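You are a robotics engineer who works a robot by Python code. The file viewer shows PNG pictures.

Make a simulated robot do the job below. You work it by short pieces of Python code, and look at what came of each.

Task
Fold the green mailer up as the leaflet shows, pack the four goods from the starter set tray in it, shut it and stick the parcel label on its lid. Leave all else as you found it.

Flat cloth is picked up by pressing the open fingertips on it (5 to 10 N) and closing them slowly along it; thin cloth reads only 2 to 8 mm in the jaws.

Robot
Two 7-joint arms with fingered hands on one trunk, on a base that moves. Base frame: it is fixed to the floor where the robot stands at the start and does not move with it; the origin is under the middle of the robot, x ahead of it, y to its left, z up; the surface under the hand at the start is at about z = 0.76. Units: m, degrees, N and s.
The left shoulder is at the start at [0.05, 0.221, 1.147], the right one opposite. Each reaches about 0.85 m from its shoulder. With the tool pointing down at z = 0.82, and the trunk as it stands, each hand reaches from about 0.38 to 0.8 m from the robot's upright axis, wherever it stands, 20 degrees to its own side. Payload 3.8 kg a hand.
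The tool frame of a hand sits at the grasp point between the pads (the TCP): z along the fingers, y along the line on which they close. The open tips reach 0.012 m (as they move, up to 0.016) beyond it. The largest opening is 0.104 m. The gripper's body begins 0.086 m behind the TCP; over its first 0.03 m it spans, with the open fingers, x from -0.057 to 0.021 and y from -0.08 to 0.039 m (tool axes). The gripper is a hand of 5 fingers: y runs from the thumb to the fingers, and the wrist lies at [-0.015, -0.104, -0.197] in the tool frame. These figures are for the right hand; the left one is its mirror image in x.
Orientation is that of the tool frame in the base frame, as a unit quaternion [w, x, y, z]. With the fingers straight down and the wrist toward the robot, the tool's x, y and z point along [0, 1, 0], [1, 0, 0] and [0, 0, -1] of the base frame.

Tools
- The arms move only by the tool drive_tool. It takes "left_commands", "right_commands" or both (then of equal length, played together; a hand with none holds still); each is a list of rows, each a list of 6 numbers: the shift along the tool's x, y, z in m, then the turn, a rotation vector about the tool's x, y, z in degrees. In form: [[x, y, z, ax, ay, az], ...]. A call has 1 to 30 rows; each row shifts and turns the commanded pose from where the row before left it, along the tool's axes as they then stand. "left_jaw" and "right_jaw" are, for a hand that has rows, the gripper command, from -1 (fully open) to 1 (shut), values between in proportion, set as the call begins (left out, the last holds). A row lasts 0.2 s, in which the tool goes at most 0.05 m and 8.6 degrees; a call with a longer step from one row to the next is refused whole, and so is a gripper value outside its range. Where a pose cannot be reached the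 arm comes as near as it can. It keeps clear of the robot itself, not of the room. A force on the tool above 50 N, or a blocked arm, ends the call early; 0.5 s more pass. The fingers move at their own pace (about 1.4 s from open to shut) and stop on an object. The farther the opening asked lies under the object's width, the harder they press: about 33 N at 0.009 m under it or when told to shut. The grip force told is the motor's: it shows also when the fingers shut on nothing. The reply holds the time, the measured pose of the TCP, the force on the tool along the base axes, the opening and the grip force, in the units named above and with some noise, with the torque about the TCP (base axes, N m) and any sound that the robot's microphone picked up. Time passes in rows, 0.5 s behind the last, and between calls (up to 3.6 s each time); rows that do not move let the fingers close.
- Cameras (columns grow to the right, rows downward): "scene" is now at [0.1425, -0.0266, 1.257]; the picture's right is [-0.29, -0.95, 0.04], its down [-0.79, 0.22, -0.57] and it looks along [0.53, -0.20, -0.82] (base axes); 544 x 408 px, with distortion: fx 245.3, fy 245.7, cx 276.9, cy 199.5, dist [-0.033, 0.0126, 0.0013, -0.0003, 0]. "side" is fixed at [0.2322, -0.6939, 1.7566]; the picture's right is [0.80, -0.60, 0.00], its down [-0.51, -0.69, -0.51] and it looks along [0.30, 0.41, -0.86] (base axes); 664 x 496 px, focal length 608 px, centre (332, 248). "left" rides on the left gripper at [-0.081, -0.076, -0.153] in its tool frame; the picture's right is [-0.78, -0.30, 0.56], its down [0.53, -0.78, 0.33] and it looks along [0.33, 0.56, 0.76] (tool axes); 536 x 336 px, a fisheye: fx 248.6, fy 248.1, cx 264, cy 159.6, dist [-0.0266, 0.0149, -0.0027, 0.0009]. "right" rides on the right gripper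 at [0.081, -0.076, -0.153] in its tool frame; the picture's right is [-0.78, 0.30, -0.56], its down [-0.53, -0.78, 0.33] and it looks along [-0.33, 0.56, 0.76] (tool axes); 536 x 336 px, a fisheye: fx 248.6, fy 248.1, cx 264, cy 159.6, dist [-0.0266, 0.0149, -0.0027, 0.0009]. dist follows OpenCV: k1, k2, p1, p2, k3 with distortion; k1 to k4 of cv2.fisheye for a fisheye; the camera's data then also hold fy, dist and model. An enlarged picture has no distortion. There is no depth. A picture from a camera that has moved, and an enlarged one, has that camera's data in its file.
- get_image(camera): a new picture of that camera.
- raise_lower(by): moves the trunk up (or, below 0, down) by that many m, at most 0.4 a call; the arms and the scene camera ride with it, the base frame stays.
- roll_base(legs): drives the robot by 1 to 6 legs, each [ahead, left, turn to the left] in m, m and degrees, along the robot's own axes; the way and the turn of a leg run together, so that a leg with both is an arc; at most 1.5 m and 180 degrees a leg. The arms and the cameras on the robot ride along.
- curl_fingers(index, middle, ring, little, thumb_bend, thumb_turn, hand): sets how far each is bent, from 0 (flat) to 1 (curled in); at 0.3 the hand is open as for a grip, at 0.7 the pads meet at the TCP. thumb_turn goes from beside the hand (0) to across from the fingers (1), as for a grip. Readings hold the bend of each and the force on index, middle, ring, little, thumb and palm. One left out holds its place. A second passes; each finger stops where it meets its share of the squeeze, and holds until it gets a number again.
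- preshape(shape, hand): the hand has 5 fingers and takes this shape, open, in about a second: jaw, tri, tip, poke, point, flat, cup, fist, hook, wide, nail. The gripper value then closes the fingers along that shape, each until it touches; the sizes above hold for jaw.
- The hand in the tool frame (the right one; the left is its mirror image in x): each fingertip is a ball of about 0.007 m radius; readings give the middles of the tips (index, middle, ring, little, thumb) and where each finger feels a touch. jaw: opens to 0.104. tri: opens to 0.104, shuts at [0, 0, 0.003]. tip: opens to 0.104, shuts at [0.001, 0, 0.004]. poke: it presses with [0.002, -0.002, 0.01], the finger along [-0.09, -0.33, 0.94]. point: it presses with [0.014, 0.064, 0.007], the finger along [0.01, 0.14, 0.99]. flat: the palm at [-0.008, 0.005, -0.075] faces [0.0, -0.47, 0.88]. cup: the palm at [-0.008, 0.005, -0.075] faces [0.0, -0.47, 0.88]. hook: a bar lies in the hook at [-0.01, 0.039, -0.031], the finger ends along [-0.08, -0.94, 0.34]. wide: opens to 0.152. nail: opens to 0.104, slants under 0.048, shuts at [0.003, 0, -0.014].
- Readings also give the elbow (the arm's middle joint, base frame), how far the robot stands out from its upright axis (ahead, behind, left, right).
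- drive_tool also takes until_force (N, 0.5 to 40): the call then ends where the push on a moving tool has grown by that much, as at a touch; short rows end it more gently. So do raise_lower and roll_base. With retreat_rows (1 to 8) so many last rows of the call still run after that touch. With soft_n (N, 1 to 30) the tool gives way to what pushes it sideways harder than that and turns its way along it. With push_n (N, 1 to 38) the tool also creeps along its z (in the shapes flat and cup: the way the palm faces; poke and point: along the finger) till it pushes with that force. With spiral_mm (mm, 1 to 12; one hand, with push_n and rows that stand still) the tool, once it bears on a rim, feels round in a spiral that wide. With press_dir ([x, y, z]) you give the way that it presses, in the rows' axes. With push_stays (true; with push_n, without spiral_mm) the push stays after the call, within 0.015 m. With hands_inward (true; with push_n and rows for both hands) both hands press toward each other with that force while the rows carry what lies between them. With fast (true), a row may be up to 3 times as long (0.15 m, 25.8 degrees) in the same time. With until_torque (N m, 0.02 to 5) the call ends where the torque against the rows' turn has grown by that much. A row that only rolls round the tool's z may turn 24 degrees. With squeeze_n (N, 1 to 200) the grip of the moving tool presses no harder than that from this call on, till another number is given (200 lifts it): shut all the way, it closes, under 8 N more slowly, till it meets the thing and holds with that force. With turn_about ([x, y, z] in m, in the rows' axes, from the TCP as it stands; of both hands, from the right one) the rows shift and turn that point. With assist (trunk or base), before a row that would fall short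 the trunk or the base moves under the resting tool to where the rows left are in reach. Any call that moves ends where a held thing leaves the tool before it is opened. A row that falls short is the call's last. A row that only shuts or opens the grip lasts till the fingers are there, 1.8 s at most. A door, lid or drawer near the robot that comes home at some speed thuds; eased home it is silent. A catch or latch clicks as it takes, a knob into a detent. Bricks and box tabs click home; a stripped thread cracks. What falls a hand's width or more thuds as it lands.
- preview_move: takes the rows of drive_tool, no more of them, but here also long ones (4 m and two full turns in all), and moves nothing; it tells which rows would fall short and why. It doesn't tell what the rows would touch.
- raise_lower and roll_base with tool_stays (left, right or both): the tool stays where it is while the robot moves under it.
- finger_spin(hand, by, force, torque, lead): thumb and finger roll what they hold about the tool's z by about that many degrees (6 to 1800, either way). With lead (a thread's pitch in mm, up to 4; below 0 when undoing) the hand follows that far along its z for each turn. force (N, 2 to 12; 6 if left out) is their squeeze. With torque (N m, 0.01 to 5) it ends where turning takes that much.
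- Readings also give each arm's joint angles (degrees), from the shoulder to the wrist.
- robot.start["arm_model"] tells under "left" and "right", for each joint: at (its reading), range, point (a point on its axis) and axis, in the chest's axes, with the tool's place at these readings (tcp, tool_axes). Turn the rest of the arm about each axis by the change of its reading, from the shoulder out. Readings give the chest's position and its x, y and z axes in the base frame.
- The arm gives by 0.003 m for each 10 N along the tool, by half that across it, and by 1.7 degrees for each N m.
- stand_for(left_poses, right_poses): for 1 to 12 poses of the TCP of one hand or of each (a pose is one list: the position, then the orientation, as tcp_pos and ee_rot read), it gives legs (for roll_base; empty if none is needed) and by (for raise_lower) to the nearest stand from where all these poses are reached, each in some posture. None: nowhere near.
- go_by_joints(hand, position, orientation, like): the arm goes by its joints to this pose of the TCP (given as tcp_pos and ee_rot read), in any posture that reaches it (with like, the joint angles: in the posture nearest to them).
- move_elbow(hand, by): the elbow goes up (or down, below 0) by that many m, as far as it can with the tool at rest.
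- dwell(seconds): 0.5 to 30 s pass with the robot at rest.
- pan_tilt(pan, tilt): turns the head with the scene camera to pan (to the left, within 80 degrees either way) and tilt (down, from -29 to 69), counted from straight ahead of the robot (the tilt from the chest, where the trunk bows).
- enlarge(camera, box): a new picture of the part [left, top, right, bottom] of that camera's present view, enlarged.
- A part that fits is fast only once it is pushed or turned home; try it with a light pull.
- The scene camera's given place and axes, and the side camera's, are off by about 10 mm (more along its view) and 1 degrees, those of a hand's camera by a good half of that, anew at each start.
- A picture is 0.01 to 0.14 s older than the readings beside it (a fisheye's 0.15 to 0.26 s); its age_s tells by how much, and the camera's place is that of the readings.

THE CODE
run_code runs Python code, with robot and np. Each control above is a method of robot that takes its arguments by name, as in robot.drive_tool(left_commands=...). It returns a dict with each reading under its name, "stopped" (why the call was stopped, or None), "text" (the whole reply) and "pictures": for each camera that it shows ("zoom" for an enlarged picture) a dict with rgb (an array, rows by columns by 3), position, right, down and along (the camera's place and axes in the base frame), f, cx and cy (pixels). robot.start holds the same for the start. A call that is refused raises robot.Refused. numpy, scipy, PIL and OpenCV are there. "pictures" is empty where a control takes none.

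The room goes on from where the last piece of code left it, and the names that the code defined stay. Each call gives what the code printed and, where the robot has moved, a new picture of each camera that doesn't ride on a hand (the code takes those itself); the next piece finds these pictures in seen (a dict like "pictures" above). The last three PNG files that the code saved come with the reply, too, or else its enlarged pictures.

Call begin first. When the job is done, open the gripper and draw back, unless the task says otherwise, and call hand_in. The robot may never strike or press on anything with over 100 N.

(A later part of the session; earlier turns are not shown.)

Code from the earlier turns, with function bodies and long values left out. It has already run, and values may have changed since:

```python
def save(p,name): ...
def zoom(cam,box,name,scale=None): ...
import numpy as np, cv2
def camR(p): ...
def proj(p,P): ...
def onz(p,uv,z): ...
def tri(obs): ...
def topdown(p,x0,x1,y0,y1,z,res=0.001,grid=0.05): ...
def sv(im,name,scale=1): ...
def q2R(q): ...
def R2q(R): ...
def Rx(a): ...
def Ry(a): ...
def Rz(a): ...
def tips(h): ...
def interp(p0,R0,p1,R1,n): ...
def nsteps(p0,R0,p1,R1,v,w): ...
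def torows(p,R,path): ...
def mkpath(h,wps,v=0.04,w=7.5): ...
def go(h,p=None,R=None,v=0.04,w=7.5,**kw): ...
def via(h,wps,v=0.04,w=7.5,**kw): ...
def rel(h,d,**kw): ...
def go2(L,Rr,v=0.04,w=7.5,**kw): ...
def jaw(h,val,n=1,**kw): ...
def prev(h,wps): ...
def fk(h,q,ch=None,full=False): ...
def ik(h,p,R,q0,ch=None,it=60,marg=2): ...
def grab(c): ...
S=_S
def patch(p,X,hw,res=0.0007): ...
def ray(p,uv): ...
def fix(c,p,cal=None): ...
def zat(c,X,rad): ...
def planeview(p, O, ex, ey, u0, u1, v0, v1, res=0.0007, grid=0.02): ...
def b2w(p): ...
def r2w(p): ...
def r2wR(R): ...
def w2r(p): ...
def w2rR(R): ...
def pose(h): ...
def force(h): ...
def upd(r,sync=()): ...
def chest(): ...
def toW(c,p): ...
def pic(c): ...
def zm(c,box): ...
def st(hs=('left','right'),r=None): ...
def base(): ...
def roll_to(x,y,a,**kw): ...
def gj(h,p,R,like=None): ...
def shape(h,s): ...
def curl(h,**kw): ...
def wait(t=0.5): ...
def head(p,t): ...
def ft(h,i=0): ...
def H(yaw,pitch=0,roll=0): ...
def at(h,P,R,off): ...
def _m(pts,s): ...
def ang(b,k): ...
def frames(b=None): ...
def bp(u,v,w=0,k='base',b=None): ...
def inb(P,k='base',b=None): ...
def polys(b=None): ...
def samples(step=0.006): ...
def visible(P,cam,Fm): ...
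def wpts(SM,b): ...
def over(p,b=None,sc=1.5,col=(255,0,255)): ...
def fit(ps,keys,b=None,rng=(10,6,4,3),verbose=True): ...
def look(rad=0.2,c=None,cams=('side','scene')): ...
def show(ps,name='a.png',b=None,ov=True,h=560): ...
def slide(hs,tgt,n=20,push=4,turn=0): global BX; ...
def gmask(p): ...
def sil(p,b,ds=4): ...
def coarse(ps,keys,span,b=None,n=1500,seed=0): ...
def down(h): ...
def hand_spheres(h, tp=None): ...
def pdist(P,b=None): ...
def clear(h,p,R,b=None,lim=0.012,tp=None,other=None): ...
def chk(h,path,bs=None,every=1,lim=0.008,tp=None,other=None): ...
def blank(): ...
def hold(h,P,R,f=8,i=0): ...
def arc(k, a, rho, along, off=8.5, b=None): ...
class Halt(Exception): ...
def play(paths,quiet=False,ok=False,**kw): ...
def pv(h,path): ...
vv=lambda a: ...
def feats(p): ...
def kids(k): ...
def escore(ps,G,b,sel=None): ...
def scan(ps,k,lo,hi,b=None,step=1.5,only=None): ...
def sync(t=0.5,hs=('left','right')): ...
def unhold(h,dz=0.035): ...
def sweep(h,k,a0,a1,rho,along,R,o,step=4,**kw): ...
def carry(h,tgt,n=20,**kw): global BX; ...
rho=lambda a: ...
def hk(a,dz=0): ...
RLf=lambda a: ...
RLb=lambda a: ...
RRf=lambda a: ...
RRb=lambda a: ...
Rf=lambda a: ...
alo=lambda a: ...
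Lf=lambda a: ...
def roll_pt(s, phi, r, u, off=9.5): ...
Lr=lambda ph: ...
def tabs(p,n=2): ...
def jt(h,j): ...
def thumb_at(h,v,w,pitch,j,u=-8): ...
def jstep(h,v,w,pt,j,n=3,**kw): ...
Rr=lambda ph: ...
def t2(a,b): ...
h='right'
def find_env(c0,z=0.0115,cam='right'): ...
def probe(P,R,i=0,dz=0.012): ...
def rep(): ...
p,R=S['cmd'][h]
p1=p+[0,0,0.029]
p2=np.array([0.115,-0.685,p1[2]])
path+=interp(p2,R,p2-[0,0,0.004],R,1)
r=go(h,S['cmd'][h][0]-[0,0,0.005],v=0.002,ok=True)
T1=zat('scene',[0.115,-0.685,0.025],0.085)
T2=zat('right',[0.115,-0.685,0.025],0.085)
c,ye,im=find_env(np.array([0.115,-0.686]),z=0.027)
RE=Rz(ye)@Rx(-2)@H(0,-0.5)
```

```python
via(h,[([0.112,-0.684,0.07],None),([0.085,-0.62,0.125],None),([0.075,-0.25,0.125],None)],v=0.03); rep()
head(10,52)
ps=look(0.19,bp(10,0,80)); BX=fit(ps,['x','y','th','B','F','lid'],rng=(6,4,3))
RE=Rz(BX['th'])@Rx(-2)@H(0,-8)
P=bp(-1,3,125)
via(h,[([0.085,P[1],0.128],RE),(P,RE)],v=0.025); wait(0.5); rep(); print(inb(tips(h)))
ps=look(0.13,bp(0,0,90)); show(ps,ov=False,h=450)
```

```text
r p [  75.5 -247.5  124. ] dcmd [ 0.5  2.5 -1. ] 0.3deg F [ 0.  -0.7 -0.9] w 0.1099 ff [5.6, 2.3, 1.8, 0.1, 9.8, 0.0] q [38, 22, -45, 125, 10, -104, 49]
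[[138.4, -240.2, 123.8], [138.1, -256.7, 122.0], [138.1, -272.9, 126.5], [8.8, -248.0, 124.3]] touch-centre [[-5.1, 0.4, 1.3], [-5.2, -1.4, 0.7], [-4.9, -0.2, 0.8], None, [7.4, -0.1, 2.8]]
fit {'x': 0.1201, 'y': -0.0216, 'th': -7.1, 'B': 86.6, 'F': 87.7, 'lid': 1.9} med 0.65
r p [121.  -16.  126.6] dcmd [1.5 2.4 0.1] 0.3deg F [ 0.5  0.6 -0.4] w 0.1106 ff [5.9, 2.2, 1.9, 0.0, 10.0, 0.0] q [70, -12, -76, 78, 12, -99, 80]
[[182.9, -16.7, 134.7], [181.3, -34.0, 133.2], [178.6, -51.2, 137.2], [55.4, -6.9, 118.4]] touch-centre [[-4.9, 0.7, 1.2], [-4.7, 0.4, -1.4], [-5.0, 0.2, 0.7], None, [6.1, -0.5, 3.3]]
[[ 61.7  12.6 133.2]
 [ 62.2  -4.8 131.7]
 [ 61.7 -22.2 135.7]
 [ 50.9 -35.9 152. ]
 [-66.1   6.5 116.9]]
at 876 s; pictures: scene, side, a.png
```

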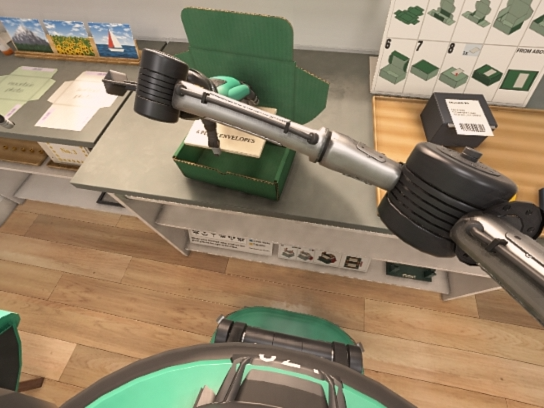

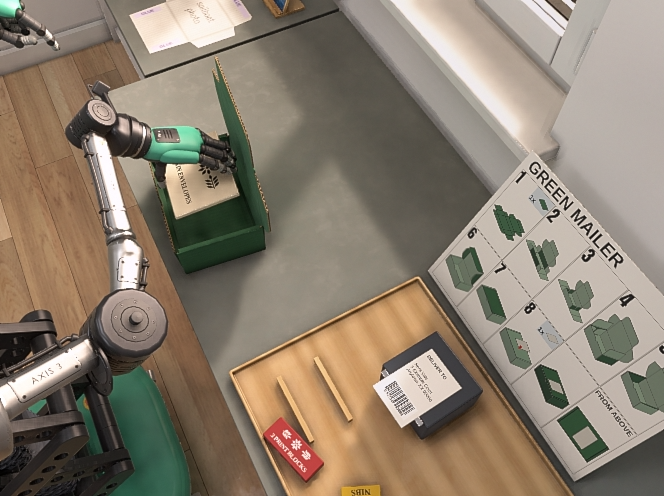

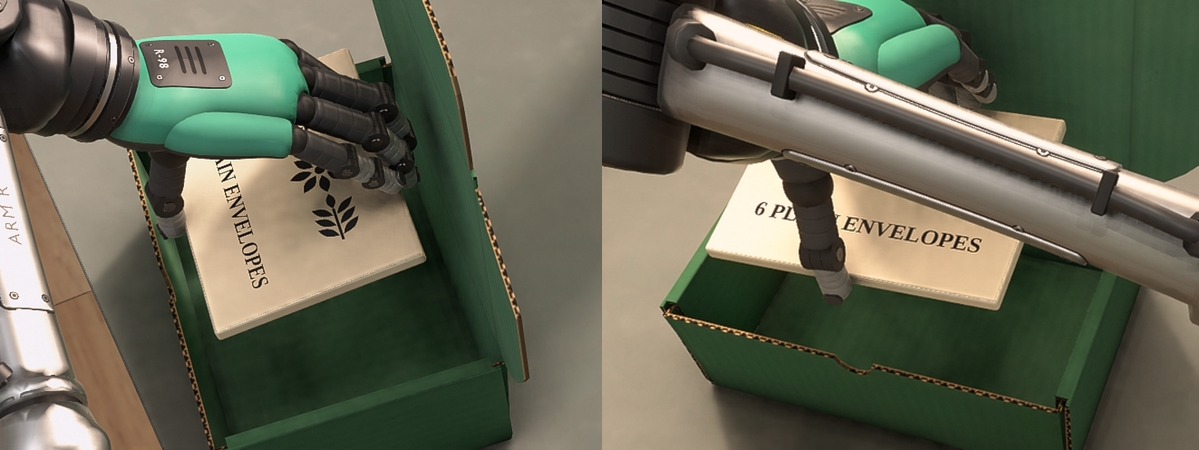

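```python
go(h,bp(0.5,2,60),RE,v=0.005,until_force=4); print(inb(tips(h))[[1,4]].tolist())
go(h,bp(0,2,19),RE,v=0.004,until_force=4); print(inb(tips(h))[[1,4]].tolist()); rep()
ps=look(0.13,bp(0,0,50)); show(ps,ov=False,h=400)
```

```text
r p [119.7 -17.   60.9] dcmd [-1.2  2.7 -0.6] 0.2deg F [-0.2 -0.2 -0.4] w 0.109 ff [5.8, 2.3, 1.9, 0.0, 10.3, 0.0] q [72, -11, -88, 73, 19, -91, 90]
[[61.1, -5.9, 65.7], [-66.6, 4.1, 50.9]]
r p [118.7 -16.8  19.5] dcmd [-1.6  2.7 -1. ] 0.3deg F [0.  0.6 0.5] w 0.1089 ff [6.6, 2.3, 2.0, 0.1, 10.6, 0.0] q [69, -11, -92, 69, 17, -86, 92]
[[60.2, -5.8, 24.2], [-67.5, 4.1, 9.6]]
[[180.7, -17.5, 27.3], [179.1, -34.8, 25.7], [175.9, -50.5, 29.9], [53.6, -9.2, 11.1]] touch-centre [[-5.4, 0.1, 1.1], [-6.2, 0.6, -1.1], [-4.3, 0.0, 0.0], None, [5.4, -0.9, 2.7]]
at 882 s; pictures: scene, side, a.png
```

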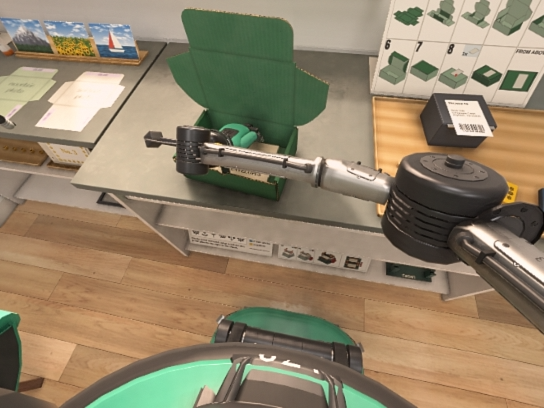

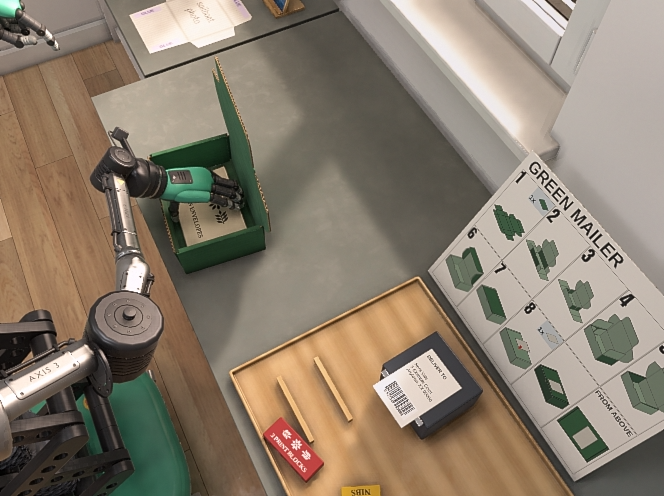

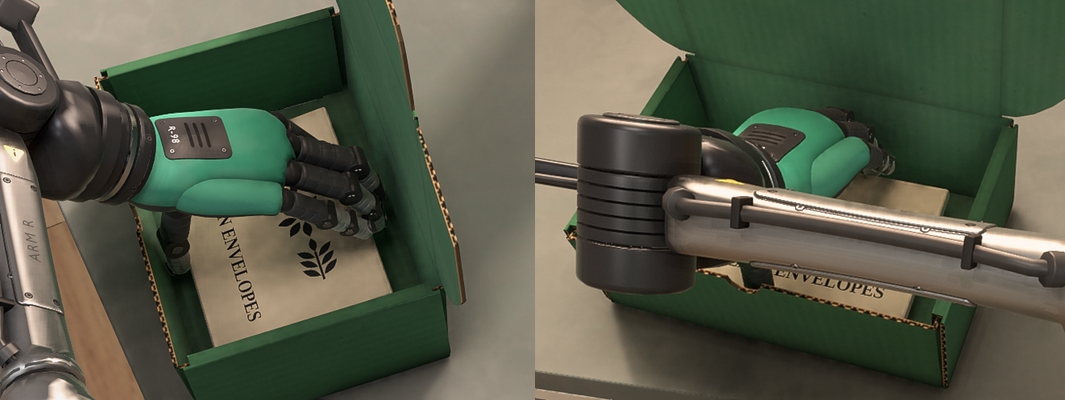

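```python
R2=Rz(BX['th'])@Rx(-2)@H(0,-2.5)
go(h,*at(h,bp(-64,2,9.5),R2,ft(h,4)),v=0.003,w=1.5); print(inb(tips(h))[[1,4]].tolist())
jaw(h,-0.62,n=3); print(inb(tips(h))[[1,4]].tolist())
rel(h,[0,0,0.03],v=0.005); rel(h,[0,0,0.09],v=0.015,quiet=True)
go(h,[0.06,-0.33,0.14],H(10),quiet=True); sync(0.5,(h,))
ps=look(0.16,bp(10,0,60)); BX=fit(ps,['x','y','th','B','F','lid'],rng=(6,4,3)); show(ps,h=400)
```

```text
r p [119.5 -17.6  11.4] dcmd [-3.   2.1 -1.7] 0.3deg F [ 0.6 -0.7  0.1] w 0.1089 ff [6.1, 2.5, 1.9, 0.0, 10.5, 0.0] q [69, -12, -89, 65, 21, -85, 88]
[[61.2, -6.9, 9.9], [-67.2, 3.8, 8.2]]
r p [119.2 -17.4  11.6] dcmd [-3.2  2.4 -1.5] 0.2deg F [ 0.9 -0.1  0.4] w 0.1216 ff [0.3, 0.1, 0.1, 0.1, 0.1, 0.0] q [69, -12, -89, 65, 21, -85, 88]
[[64.4, -6.8, 14.6], [-66.2, 3.9, 9.3]]
r p [121.5 -18.1  41.7] dcmd [-0.9  1.7 -1.4] 0.2deg F [-0.9  0.1  1. ] w 0.1224 ff [0.0, 0.6, 0.0, 0.1, 0.0, 0.1] q [71, -11, -86, 68, 22, -88, 87]
fit {'x': 0.1218, 'y': -0.0219, 'th': -6.1, 'B': 86.8, 'F': 86.4, 'lid': 1.5} med 0.75
at 891 s; pictures: scene, side, a.png
```

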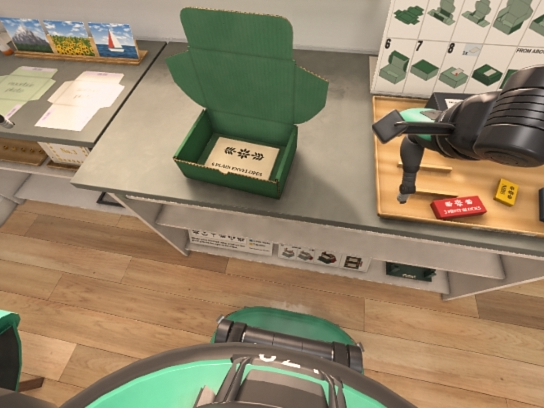

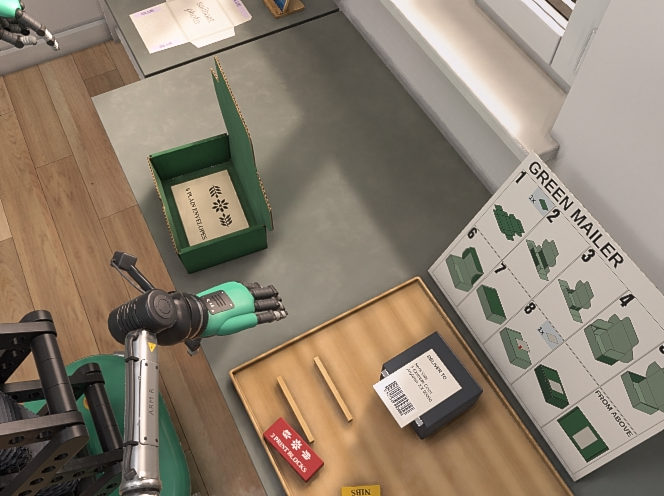

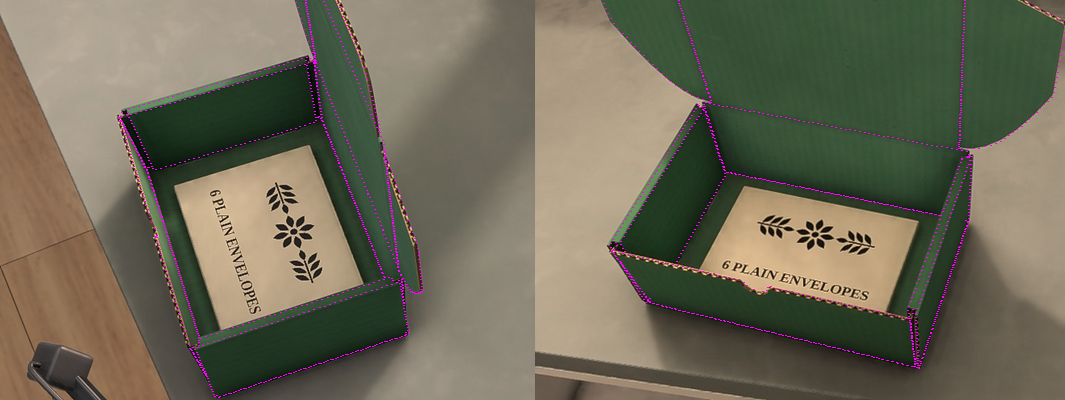

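```python
shape(h,'tri'); jaw(h,-0.2,n=3,quiet=True); print(S['r']['right_fingertips'])
go(h,[0.10,-0.72,0.15],H(0),quiet=True); head(-25,52); wait(0.5)
def find(col,c0,z,cam='right',rad=0.075):
    Z=zat(cam,[*c0,z],rad); res=0.0004; x1=c0[0]+0.075; y1=c0[1]+0.075
    im=topdown(Z,c0[0]-0.075,x1,c0[1]-0.075,y1,z,res=res,grid=0); hsv=cv2.cvtColor(im,cv2.COLOR_RGB2HSV).astype(int); Hh,Ss,Vv=hsv[...,0],hsv[...,1],hsv[...,2]
    m={'red':((Hh<7)|(Hh>170))&(Ss>120),'nib':(Hh>=19)&(Hh<32)&(Ss>185),'ink':(Hh>95)&(Hh<120)&(Ss>70)}[col].astype(np.uint8); m=cv2.morphologyEx(m,cv2.MORPH_OPEN,np.ones((3,3)))
    cs=max(cv2.findContours(m,cv2.RETR_EXTERNAL,cv2.CHAIN_APPROX_NONE)[0],key=cv2.contourArea); bx=cv2.boxPoints(cv2.minAreaRect(cs))
    cv2.polylines(im,[bx.astype(np.int32)],True,(255,0,255),1); W=np.c_[x1-bx[:,1]*res,y1-bx[:,0]*res]
    e=np.roll(W,-1,0)-W; L=np.linalg.norm(e,axis=1); d=e[np.argmin(L)]; a=(np.degrees(np.arctan2(d[1],d[0]))+45)%180-45
    print(col,W.mean(0),np.round(L[:2]*1000,1),round(a,1)); return W.mean(0),a,im
F={k:find(k,c0,z) for k,c0,z in (('red',(0.07,-0.511),0.025),('nib',(0.13,-0.624),0.018),('ink',(0.104,-0.715),0.02))}
F2={k:find(k,c0,z,'scene') for k,c0,z in (('red',(0.07,-0.511),0.025),('nib',(0.13,-0.624),0.018),('ink',(0.104,-0.715),0.02))}
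sv(np.vstack([np.hstack([F[k][2][:374,:374] for k in F]),np.hstack([F2[k][2][:374,:374] for k in F])]),'a.png',0.85)
```

```text
[[0.0086, 0.0381, 0.0037], [-0.0085, 0.0383, 0.0044], [-0.025, -0.0081, -0.0551], [-0.0358, -0.0086, -0.062], [-0.0002, -0.0386, 0.003]]
red [ 0.0679 -0.5117] [100.1  41.3] 16.6
nib [ 0.1262 -0.624 ] [60.  36.1] 65.1
ink [ 0.1014 -0.7152] [83.9 54.9] 73.8
red [ 0.0624 -0.5066] [108.5  46.1] 17.5
nib [ 0.1252 -0.6221] [60.7 36. ] 65.1
ink [ 0.1002 -0.7141] [83.8 53.6] 73.9
at 897 s; pictures: scene, side, a.png
```

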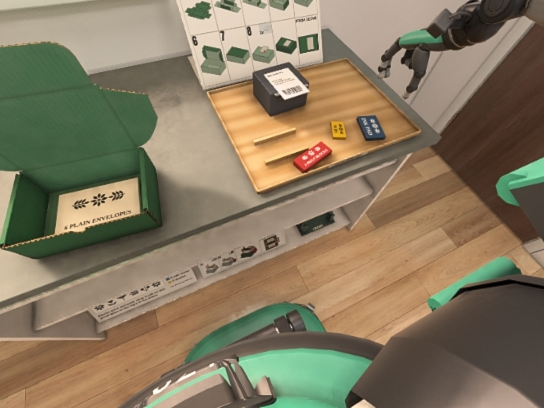

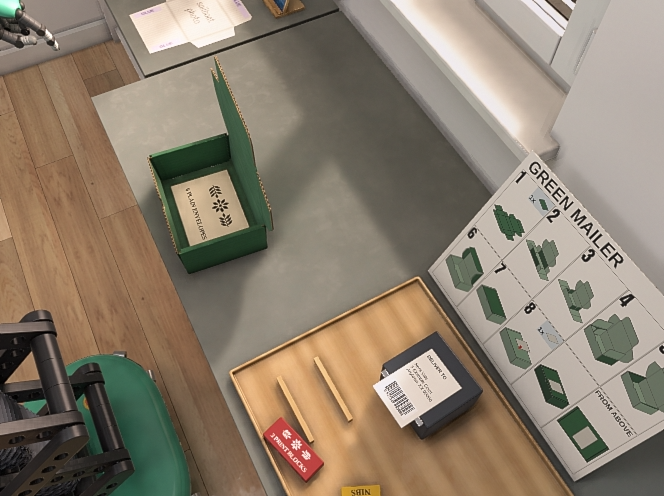

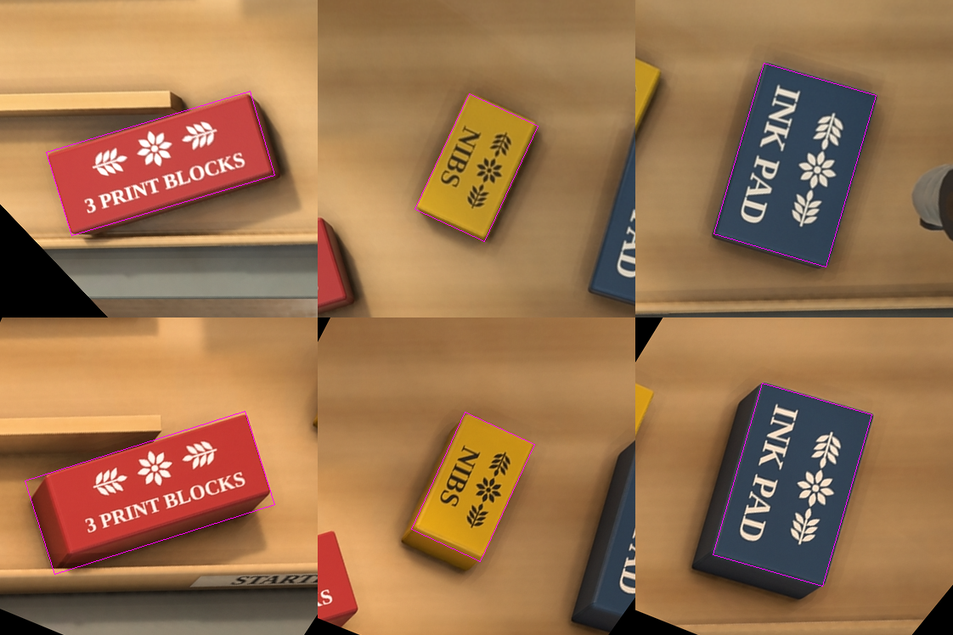

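```python
jaw(h,0.1,n=3,quiet=True)
yr=16.8; cr=np.array([0.0675,-0.510]); g=cr+0.031*np.array([np.sin(np.radians(yr)),-np.cos(np.radians(yr))])
go(h,[*g,0.06],H(yr),quiet=True); go(h,[*g,0.04],H(yr),v=0.01,quiet=True); wait(0.5); print(np.round(tips(h)[[0,1,4]]*1000,1))
go(h,[*g,0.0195],H(yr),v=0.004,until_force=4); print(np.round(tips(h)[[0,1,4]]*1000,1))
jaw(h,1,n=4,squeeze_n=14); rep()
rel(h,[0,0,0.03],v=0.006); rep()
show([zat('scene',[*cr,0.04],0.08),zat('side',[*cr,0.04],0.08)],ov=False,h=350)
```

```text
[[ 100.3 -521.6   37.6]
 [ 106.2 -538.3   38.6]
 [  44.6 -547.8   40. ]]
r p [  73.5 -539.9   20.9] dcmd [-3.  -0.2  1.4] 0.2deg F [ 0.1 -0.7  0.9] w 0.047 ff [0.0, 0.0, 0.0, 0.0, 0.7, 0.1] q [64, 88, -84, 115, 60, -30, 25]
[[  99.2 -522.9   16.4]
 [ 105.1 -539.6   17.4]
 [  43.4 -549.2   18.7]]
r p [  73.4 -539.7   20.9] dcmd [-3.   0.   1.4] 0.2deg F [ 0.6 -0.1  0. ] w 0.0343 ff [6.8, 6.7, 0.0, 0.0, 13.5, 0.1] q [64, 88, -84, 115, 60, -30, 25]
[[94.4, -524.5, 16.7], [98.9, -541.6, 16.3], [74.3, -564.9, 83.5], [48.2, -547.2, 17.2]] touch-centre [[-4.2, -1.8, 0.4], [-5.4, -0.6, 1.1], None, None, [4.3, 1.8, 0.8]]
r p [  74.7 -539.    51.9] dcmd [-1.7  0.6  2.4] 0.3deg F [-0.1  0.1 -0.6] w 0.0342 ff [6.6, 6.7, 0.1, 0.0, 13.4, 0.1] q [66, 90, -81, 118, 65, -34, 22]
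[[95.7, -523.9, 47.7], [100.3, -541.0, 47.3], [78.2, -563.2, 117.8], [49.5, -546.6, 48.2]] touch-centre [[-3.9, -1.9, 0.3], [-4.4, -1.2, -0.1], None, None, [4.9, 1.9, 1.1]]
at 906 s; pictures: scene, side, a.png
```

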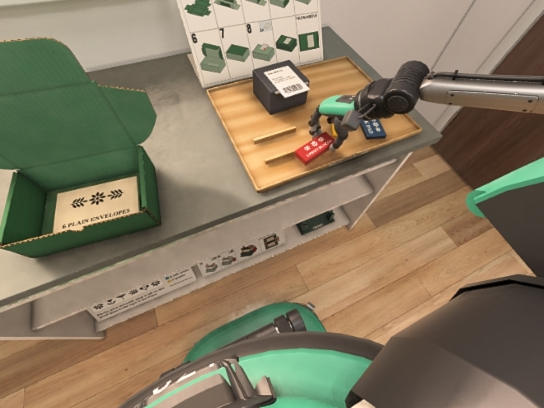

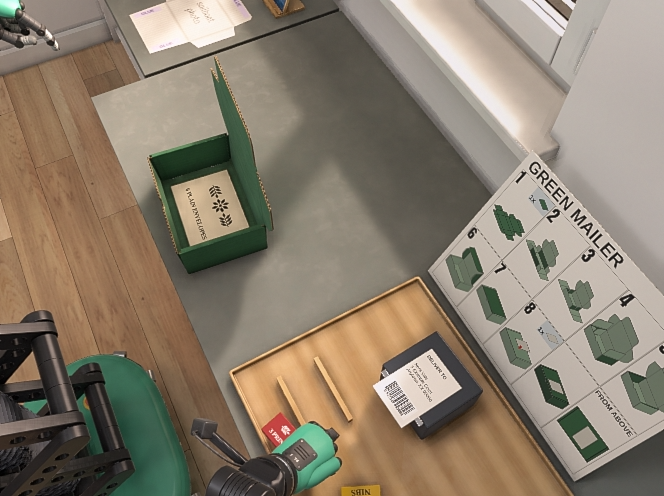

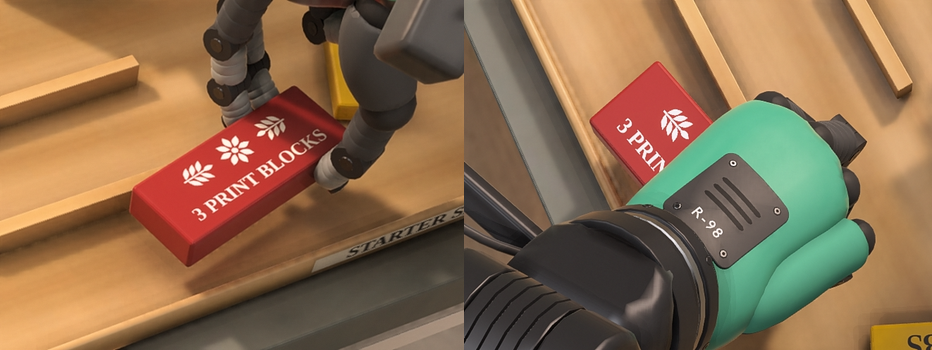

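```python
Rb=H(BX['th'])
print(clear(h,bp(28,-38,22),Rb,lim=0.01))
P=bp(28,-38,125)
via(h,[([0.085,-0.52,0.125],H(12)),([0.09,-0.25,0.125],H(3)),([0.10,P[1],0.125],Rb),(P,Rb)],v=0.035,quiet=True); wait(0.5)
go(h,bp(28,-38,35),Rb,v=0.012); go(h,bp(28,-38,18),Rb,v=0.002,until_force=2.5); print(inb(pose(h)[0]))
jaw(h,0.17,n=3,quiet=True); rel(h,[0,0,0.03],v=0.008,quiet=True); rel(h,[-0.01,0,0.08],v=0.02,quiet=True)
via(h,[([0.08,-0.25,0.14],H(15)),([0.11,-0.55,0.14],H(50))],quiet=True); sync(0.5,(h,))
ps=look(0.14,bp(10,0,40),cams=('side',)); show(ps,ov=False,h=400); st(h)
```

```text
{'base:f0': 10, 'base:thumb': 9, 'base:f1': 9, 'B:f0': 1, 'B:f1': -5, 'lid:f0': 8, 'lid:f1': 4}
r p [145.5 -62.7  39. ] dcmd [-0.1 -0.   2.5] 0.3deg F [-0.4 -1.   0.3] w 0.0336 ff [6.6, 7.0, 0.0, 0.1, 13.3, 0.1] q [74, -1, -87, 76, 29, -84, 86]
r p [145.4 -61.6  26.7] dcmd [-0.2  1.1  7.2] 0.4deg F [-0.4 -0.4  1.8] w 0.0336 ff [7.0, 7.0, 0.1, 0.0, 13.6, 0.0] q [73, -2, -88, 74, 28, -82, 87]
  !! ["stopped in row 8 (right hand): the force on the tool changed by as much as was asked; the commanded pose now lies on the row's line, as far along as the tool got"]
[ 27.7 -37.   25.2]
r p [ 108.9 -549.7  141.7] dcmd [0. 0. 0.] 0.0deg F [-0.7 -0.3 -0.3] w 0.0431 ff [0.0, 0.0, 0.0, 0.0, 0.0, 0.1] q [69, 84, -65, 101, 109, -56, -41]
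at 923 s; pictures: scene, side, a.png
```

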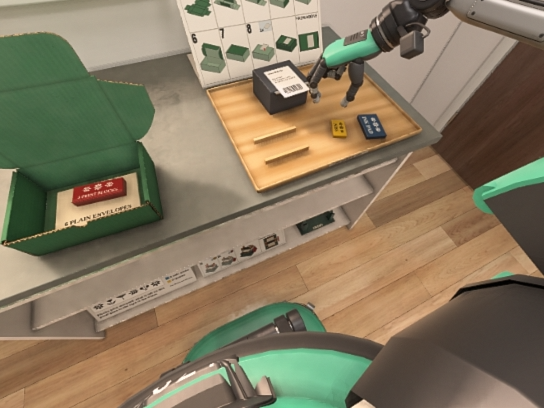

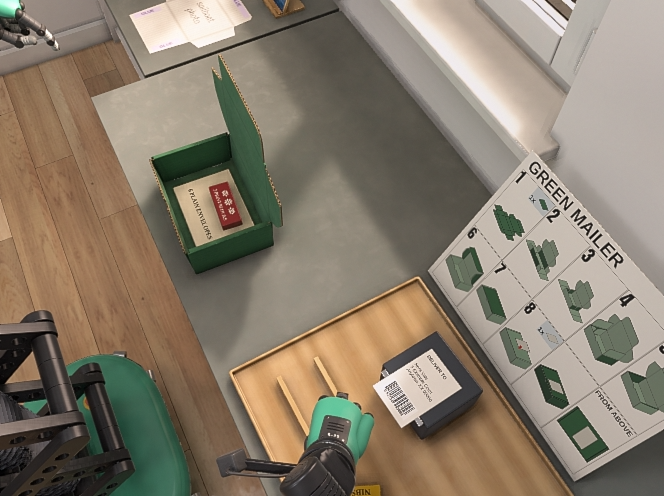

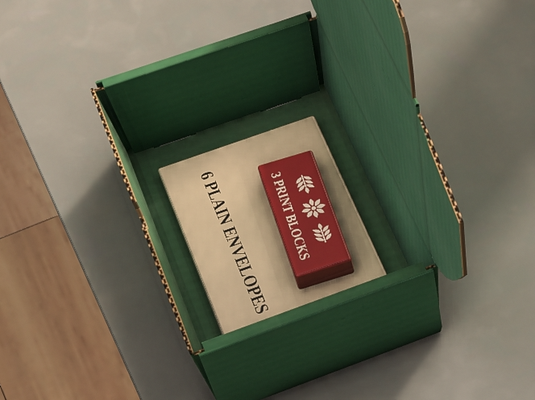

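```python
head(12,52); ps=look(0.16,bp(10,0,60)); BX=coarse(ps,['x','y','th'],[0.004,0.004,2],n=120); BX=fit(ps,['x','y','th','B','F','lid'],rng=(6,4,3))
print('red',inb(onz(ps[0],proj(ps[0],bp(28,-7,28)),0.028)))
def pick(g,yaw,z,j0,sq=12):
    jaw(h,j0,n=3,quiet=True)
    go(h,[*g,0.07],H(yaw),quiet=True); sync(0.5,(h,)); go(h,[*g,z+0.008],H(yaw),v=0.012,quiet=True)
    go(h,[*g,z-0.002],H(yaw),v=0.002,until_force=3,quiet=True); print(np.round(tips(h)[[0,1,4]]*1000,1).tolist())
    jaw(h,1,n=4,squeeze_n=sq); rep(); rel(h,[0,0,0.025],v=0.006); rep(); return S['r'][h+'_width']
w=pick((0.1258,-0.623),65.1,0.0175,0.0)
Rb=H(BX['th']+90); P=bp(-24,-55,125); print(clear(h,bp(-24,-55,22),Rb,lim=0.01))
if w>0.028:
    via(h,[([0.11,-0.60,0.125],None),([0.08,-0.28,0.125],H(75)),(P,Rb)],v=0.035,quiet=True); sync(0.5,(h,))
    go(h,bp(-24,-55,32),Rb,v=0.012); go(h,bp(-24,-55,17),Rb,v=0.002,until_force=2.5,quiet=True); print(inb(pose(h)[0]))
    jaw(h,0.2,n=3,quiet=True); rel(h,[0,0,0.03],v=0.008,quiet=True); rel(h,[0,0,0.08],v=0.02,quiet=True)
    via(h,[([0.08,-0.28,0.14],H(60)),([0.10,-0.66,0.14],H(5))],quiet=True); sync(0.5,(h,))
ps=look(0.14,bp(10,0,40)); show(ps,ov=False,h=350); st(h)
```

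```text
fit {'x': 0.1289, 'y': -0.0248, 'th': -3.5, 'B': 86.4, 'F': 86.6, 'lid': 0.8} med 0.76
red [28.1 -5.9 26.5]
r p [ 127.7 -624.    18. ] dcmd [ 1.9 -1.   2.5] 0.2deg F [ 1.4 -0.4  0.3] w 0.0516 ff [0.5, 0.4, 0.0, 0.0, 0.1, 0.0] q [62, 69, -69, 67, 122, -63, -83]
  !! ["stopped in row 5 (right hand): the force on the tool changed by as much as was asked; the commanded pose now lies on the row's line, as far along as the tool got"]
[[133.6, -590.0, 14.6], [149.6, -598.2, 14.1], [113.0, -654.7, 14.8]]
r p [ 127.8 -624.1   18. ] dcmd [ 0.1 -0.1  0. ] 0.1deg F [ 0.8  0.1 -0.2] w 0.0317 ff [6.6, 5.6, 0.1, 0.0, 11.2, 0.0] q [62, 69, -70, 67, 122, -63, -83]
[[128.7, -600.0, 13.7], [145.3, -608.3, 15.1], [147.1, -640.5, 78.4], [118.0, -646.2, 15.2]] touch-centre [[-1.2, -3.9, -1.3], [-1.4, -4.2, 0.1], None, None, [1.8, 5.1, -0.2]]
r p [ 127.4 -625.    43. ] dcmd [-0.3 -1.   0. ] 0.3deg F [-1.   0.  -0.3] w 0.0316 ff [5.6, 5.3, 0.0, 0.0, 11.0, 0.0] q [64, 71, -68, 70, 121, -65, -80]
[[128.2, -600.9, 38.6], [145.4, -609.6, 38.6], [148.1, -638.8, 107.8], [117.5, -647.1, 40.2]] touch-centre [[-2.1, -5.2, 0.1], [-2.3, -3.3, 0.4], None, None, [2.0, 4.7, -0.4]]
{'base:f0': 10, 'base:thumb': 10, 'base:f1': 10}
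r p [101.8 -78.9  31.6] dcmd [ 0.2 -0.7 -1.9] 0.3deg F [-0.4 -0.6  4.6] w 0.0313 ff [4.2, 6.2, 0.0, 0.0, 10.4, 0.0] q [73, 15, -82, 78, 83, -53, -30]
r p [102.7 -77.6  31.9] dcmd [ 1.2  0.7 13.4] 0.3deg F [-0.3 -1.2  1.1] w 0.0311 ff [5.1, 5.6, 0.1, 0.1, 10.6, 0.0] q [73, 15, -82, 78, 83, -53, -30]
  !! ["stopped in row 3 (right hand): the force on the tool changed by as much as was asked; the commanded pose now lies on the row's line, as far along as the tool got"]
[-22.9 -54.2  30.4]
r p [ 102.3 -661.   141.6] dcmd [0. 0. 0.] 0.0deg F [ 0.2 -0.4  0. ] w 0.0425 ff [0.0, 0.1, 0.0, 0.0, 0.0, 0.1] q [67, 97, -67, 106, 87, -44, 7]
at 950 s; pictures: scene, side, a.png
```

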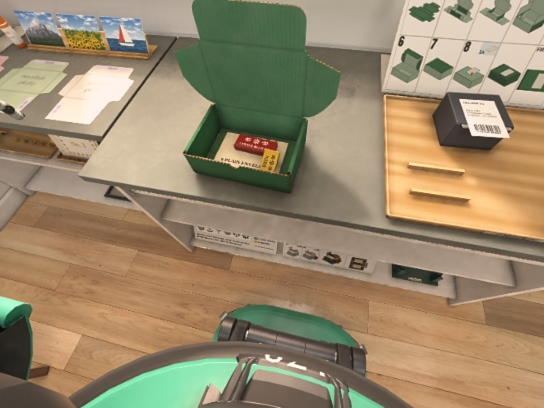

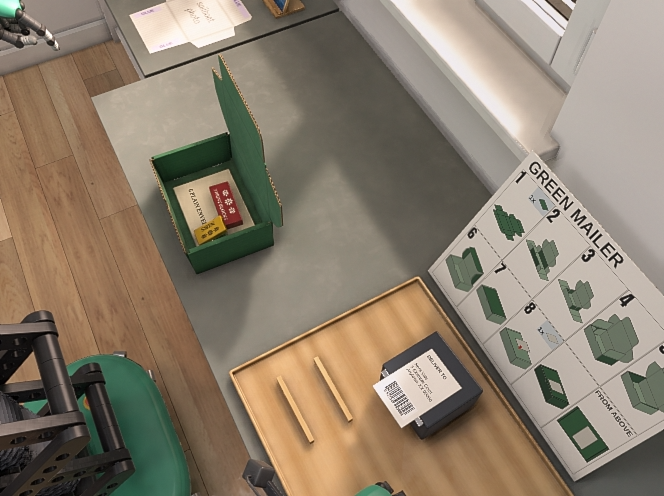

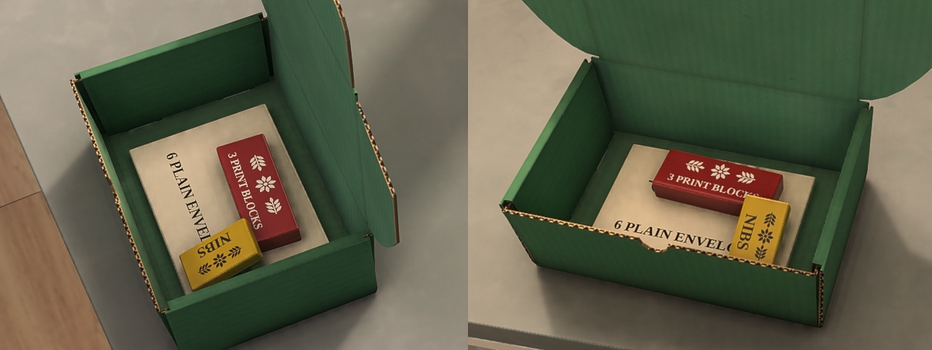

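```python
BX=fit(ps,['x','y','th'],rng=(4,3))
k=496/350
print('red top',inb(onz(ps[0],np.array([(217,147),(262,135),(300,230)])*k,0.029)))
print('env',inb(onz(ps[0],np.array([(130,150),(265,104)])*k,0.011)))
jaw(h,1,n=3,squeeze_n=5,quiet=True); Rb=H(BX['th'])
via(h,[([0.08,-0.28,0.135],H(5)),(bp(-25,0,130),Rb)],quiet=True); sync(0.5,(h,))
go(h,bp(-25,0,24),Rb,v=0.015); print(inb(tips(h))[[0,1,4]].tolist())
go(h,bp(6,0,24),Rb,v=0.003)
go(h,bp(-5,0,40),Rb,v=0.008,quiet=True); go(h,bp(-10,0,125),Rb,v=0.02,quiet=True)
via(h,[([0.08,-0.28,0.135],H(5)),([0.10,-0.66,0.135],H(-10))],quiet=True); sync(0.5,(h,))
ps=look(0.12,bp(10,0,40)); BX=fit(ps,['x','y','th'],rng=(6,4,3)); sv(np.hstack([planeview(p,bp(0,0,22),Rz(BX['th'])[:,0],Rz(BX['th'])[:,1],-0.08,0.08,-0.12,0.12,res=0.0004) for p in ps]),'a.png')
```

```text
fit {'x': 0.1293, 'y': -0.025, 'th': -3.5} med 0.75
red top [[  6.4  43.1  27.5]
 [ 43.2  39.8  27.5]
 [ 40.  -59.1  27.5]]
env [[-57.9  83.1   9.5]
 [ 58.1  83.1   9.5]]
r p [103.3 -21.8  26.5] dcmd [-1.1  1.7  1. ] 0.1deg F [-0.3 -0.1  0.1] w 0.0 ff [0.0, 0.0, 0.0, 0.0, 0.1, 0.0] q [72, -7, -91, 74, 28, -84, 90]
[[-23.0, 9.8, 21.2], [-22.1, -7.4, 20.9], [-30.9, 1.7, 22.7]]
r p [133.5 -24.8  27.5] dcmd [-1.8  0.5  2. ] 0.1deg F [ 0.7  0.  -0.4] w 0.0 ff [0.1, 0.3, 0.0, 0.1, 0.1, 0.0] q [73, -8, -90, 68, 28, -80, 86]
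fit {'x': 0.1296, 'y': -0.0251, 'th': -3.4} med 0.91
at 970 s; pictures: scene, side, a.png
```

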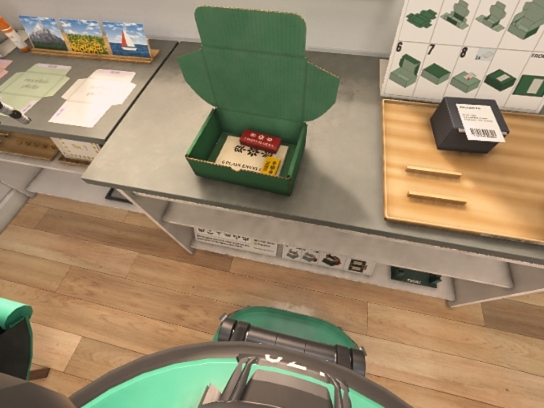

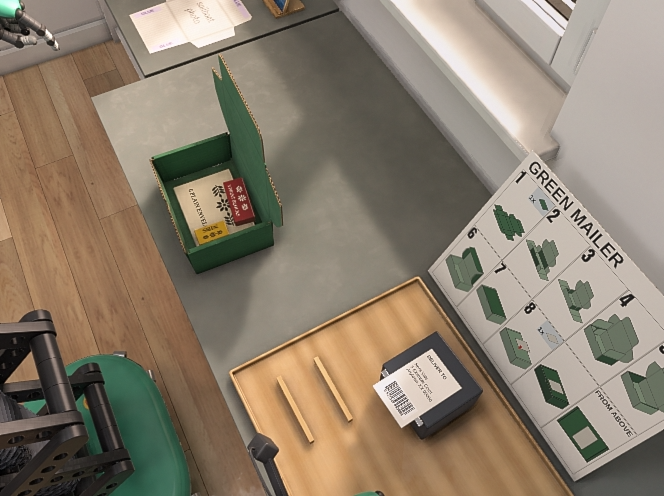

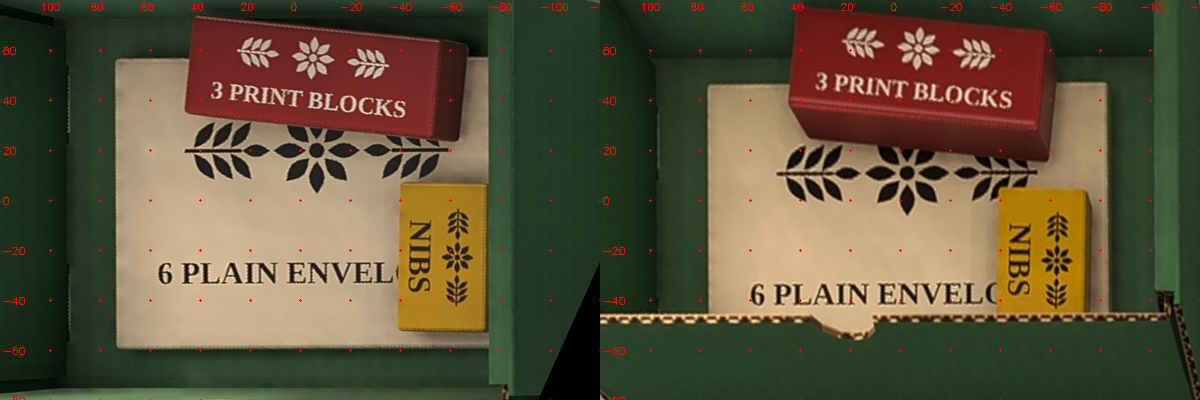

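```python
go(h,[0.10,-0.70,0.11],H(73.8),quiet=True)
w=pick((0.1008,-0.7146),73.8,0.0185,-0.35)
Rb=H(BX['th']); P=bp(-20,28,125); print(clear(h,bp(-20,28,22),Rb,lim=0.01))
if w>0.045:
    via(h,[([0.10,-0.70,0.125],None),([0.08,-0.45,0.125],H(35)),([0.08,-0.25,0.125],H(10)),(P,Rb)],v=0.035,quiet=True); sync(0.5,(h,))
    go(h,bp(-20,28,34),Rb,v=0.012); go(h,bp(-20,28,17),Rb,v=0.002,until_force=2.5,quiet=True); print(inb(pose(h)[0]))
    jaw(h,-0.17,n=3,quiet=True); rel(h,[0,0,0.03],v=0.008,quiet=True); rel(h,[0,0,0.08],v=0.02,quiet=True)
    via(h,[([0.06,-0.40,0.15],H(20))],quiet=True); sync(0.5,(h,))
ps=look(0.14,bp(10,0,40)); BX=fit(ps,['x','y','th','F','B','lid'],rng=(6,4,3)); show(ps,ov=False,h=400); st(h)
```

```text
[[103.0, -672.4, 14.7], [119.3, -676.0, 14.1], [87.9, -757.0, 14.7]]
r p [ 100.5 -714.9   19.1] dcmd [-0.3 -0.3  2.6] 0.3deg F [0.3 0.  0.5] w 0.0508 ff [5.8, 5.3, 0.0, 0.0, 12.1, 0.1] q [73, 64, -84, 41, 133, -80, -108]
[[101.7, -680.1, 15.1], [117.1, -685.9, 14.9], [122.4, -728.8, 79.0], [91.7, -746.4, 15.7]] touch-centre [[-1.5, -5.7, 0.3], [0.1, -4.2, -0.3], None, None, [0.8, 4.5, -0.9]]
r p [  99.8 -715.2   43.7] dcmd [-1.  -0.6  2.2] 0.6deg F [-0.3  0.2  0. ] w 0.0504 ff [6.0, 5.6, 0.1, 0.1, 11.6, 0.0] q [75, 67, -82, 46, 131, -81, -105]
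[[100.0, -680.4, 39.7], [117.5, -685.9, 40.6], [121.4, -727.1, 108.2], [91.0, -746.7, 40.2]] touch-centre [[-0.7, -4.7, 0.1], [-0.9, -4.3, -1.4], None, None, [1.8, 5.3, 0.2]]
{'base:f0': 10, 'base:thumb': 9}
r p [112.1   3.3  37.1] dcmd [ 0.7 -0.7  1.6] 0.4deg F [-0.  -0.4 -1. ] w 0.0497 ff [6.2, 5.6, 0.0, 0.1, 11.7, 0.0] q [76, -13, -93, 66, 32, -82, 90]
r p [113.1   2.9  23.9] dcmd [ 1.8 -1.2  5.4] 0.5deg F [-0.1  0.3  0.6] w 0.0497 ff [5.7, 6.6, 0.0, 0.0, 11.9, 0.0] q [74, -13, -92, 65, 29, -81, 89]
  !! ["stopped in row 9 (right hand): the force on the tool changed by as much as was asked; the commanded pose now lies on the row's line, as far along as the tool got"]
[-18.1  27.   22.4]
fit {'x': 0.1305, 'y': -0.0249, 'th': -3.7, 'F': 87.2, 'B': 86.3, 'lid': 0.7} med 0.83
r p [  59.7 -399.   153.2] dcmd [0. 0. 0.] 0.0deg F [-0.4  0.5 -0.9] w 0.0614 ff [0.1, 0.1, 0.1, 0.0, 0.1, 0.1] q [80, 80, -79, 134, 60, -58, 42]
at 1000 s; pictures: scene, side, a.png
```

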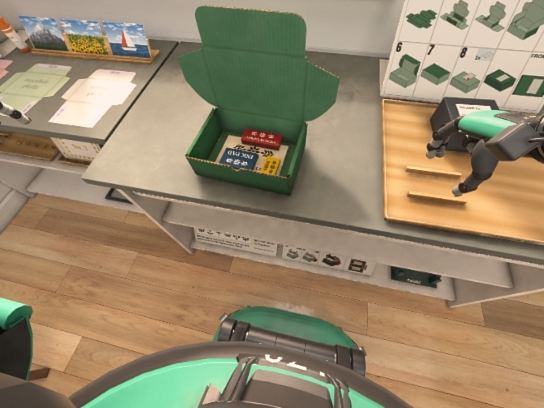

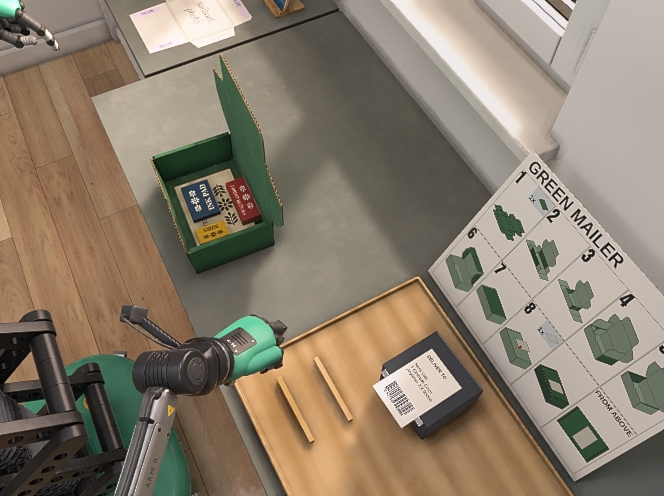

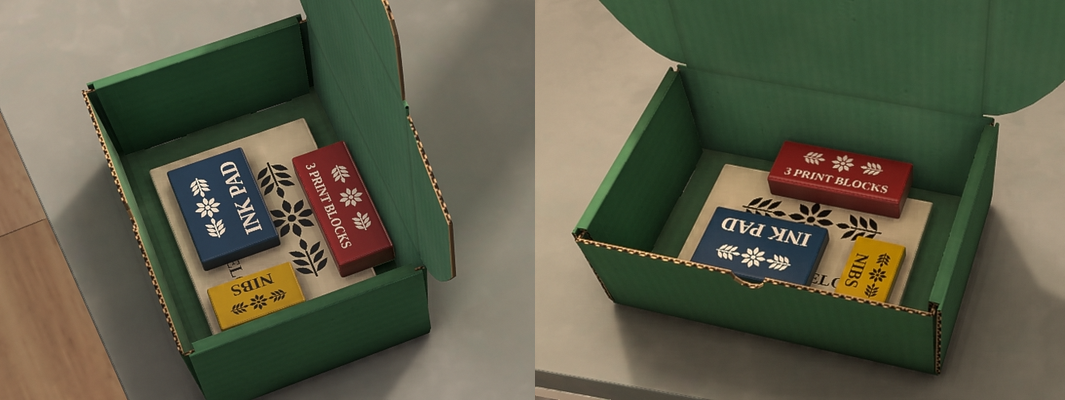

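```python
go('right',[0.03,-0.50,0.20],H(20),quiet=True); go('left',[-0.08,0.22,0.22],H(-25),quiet=True)
roll_to(-0.36,-0.03,0.0); head(0,45)
shape('right','jaw'); jaw('right',0.1,n=3,quiet=True); curl('left',index=0.0); sync()
ps=look(0.2,bp(30,0,130)); BX=fit(ps,['x','y','th','F','B','lid','T','dL','dR'],rng=(6,4,3)); show(ps,h=400)
th=BX['th']; oL=ft('left'); print(oL,S['r']['left_fingertips'][4]); st()
G=bp(322,-20,0,'T'); RG=H(th,3); print(G)
chk('right',[(G+[0,0,0.08],RG),(G,RG)])
Ld=lambda a: H(th+np.interp(a,[0,60,130],[-84,-86,-80]),0)
A=np.arange(-15,131,20)
chk('left',[at('left',arc('dL',a,50,245),Ld(a),oL) for a in A],[dict(BX,dL=max(a,0)) for a in A],other=(G,RG))
```

```text
base [-0.3569 -0.0334  0.2   ] None
fit {'x': 0.1305, 'y': -0.025, 'th': -3.5, 'F': 88.0, 'B': 85.8, 'lid': 2.6, 'T': 0.7, 'dL': 0.4, 'dR': -1.0} med 0.62
[-0.0122  0.0966 -0.0257] [-0.0178, 0.03, -0.0271]
l p [-59.1 379.2 219.3] dcmd [0. 0. 0.] 0.0deg F [-0.3  0.5 -0.1] w 0.051 ff [0.1, 0.0, 0.0, 0.1, 0.1, 0.0] q [96, 131, -83, 134, 110, -59, -26]
r p [  49.4 -339.8  199.5] dcmd [0. 0. 0.] 0.0deg F [ 0.1 -0.3  0. ] w 0.0463 ff [0.1, 0.0, 0.0, 0.0, 0.0, 0.0] q [87, 101, -77, 135, 82, -54, 18]
[ 0.2155 -0.0502  0.2467]
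0 {}  
1 {}  
0 {}  
1 {'dL:f0': 0}  
2 {'dL:f0': 0}  
3 {'dL:f0': 0}  
4 {'dL:f0': 0}  
5 {'dL:f0': 0}  
6 {'dL:f0': 0}  
7 {'dL:f0': 0}
at 1010 s; pictures: scene, side, a.png
```

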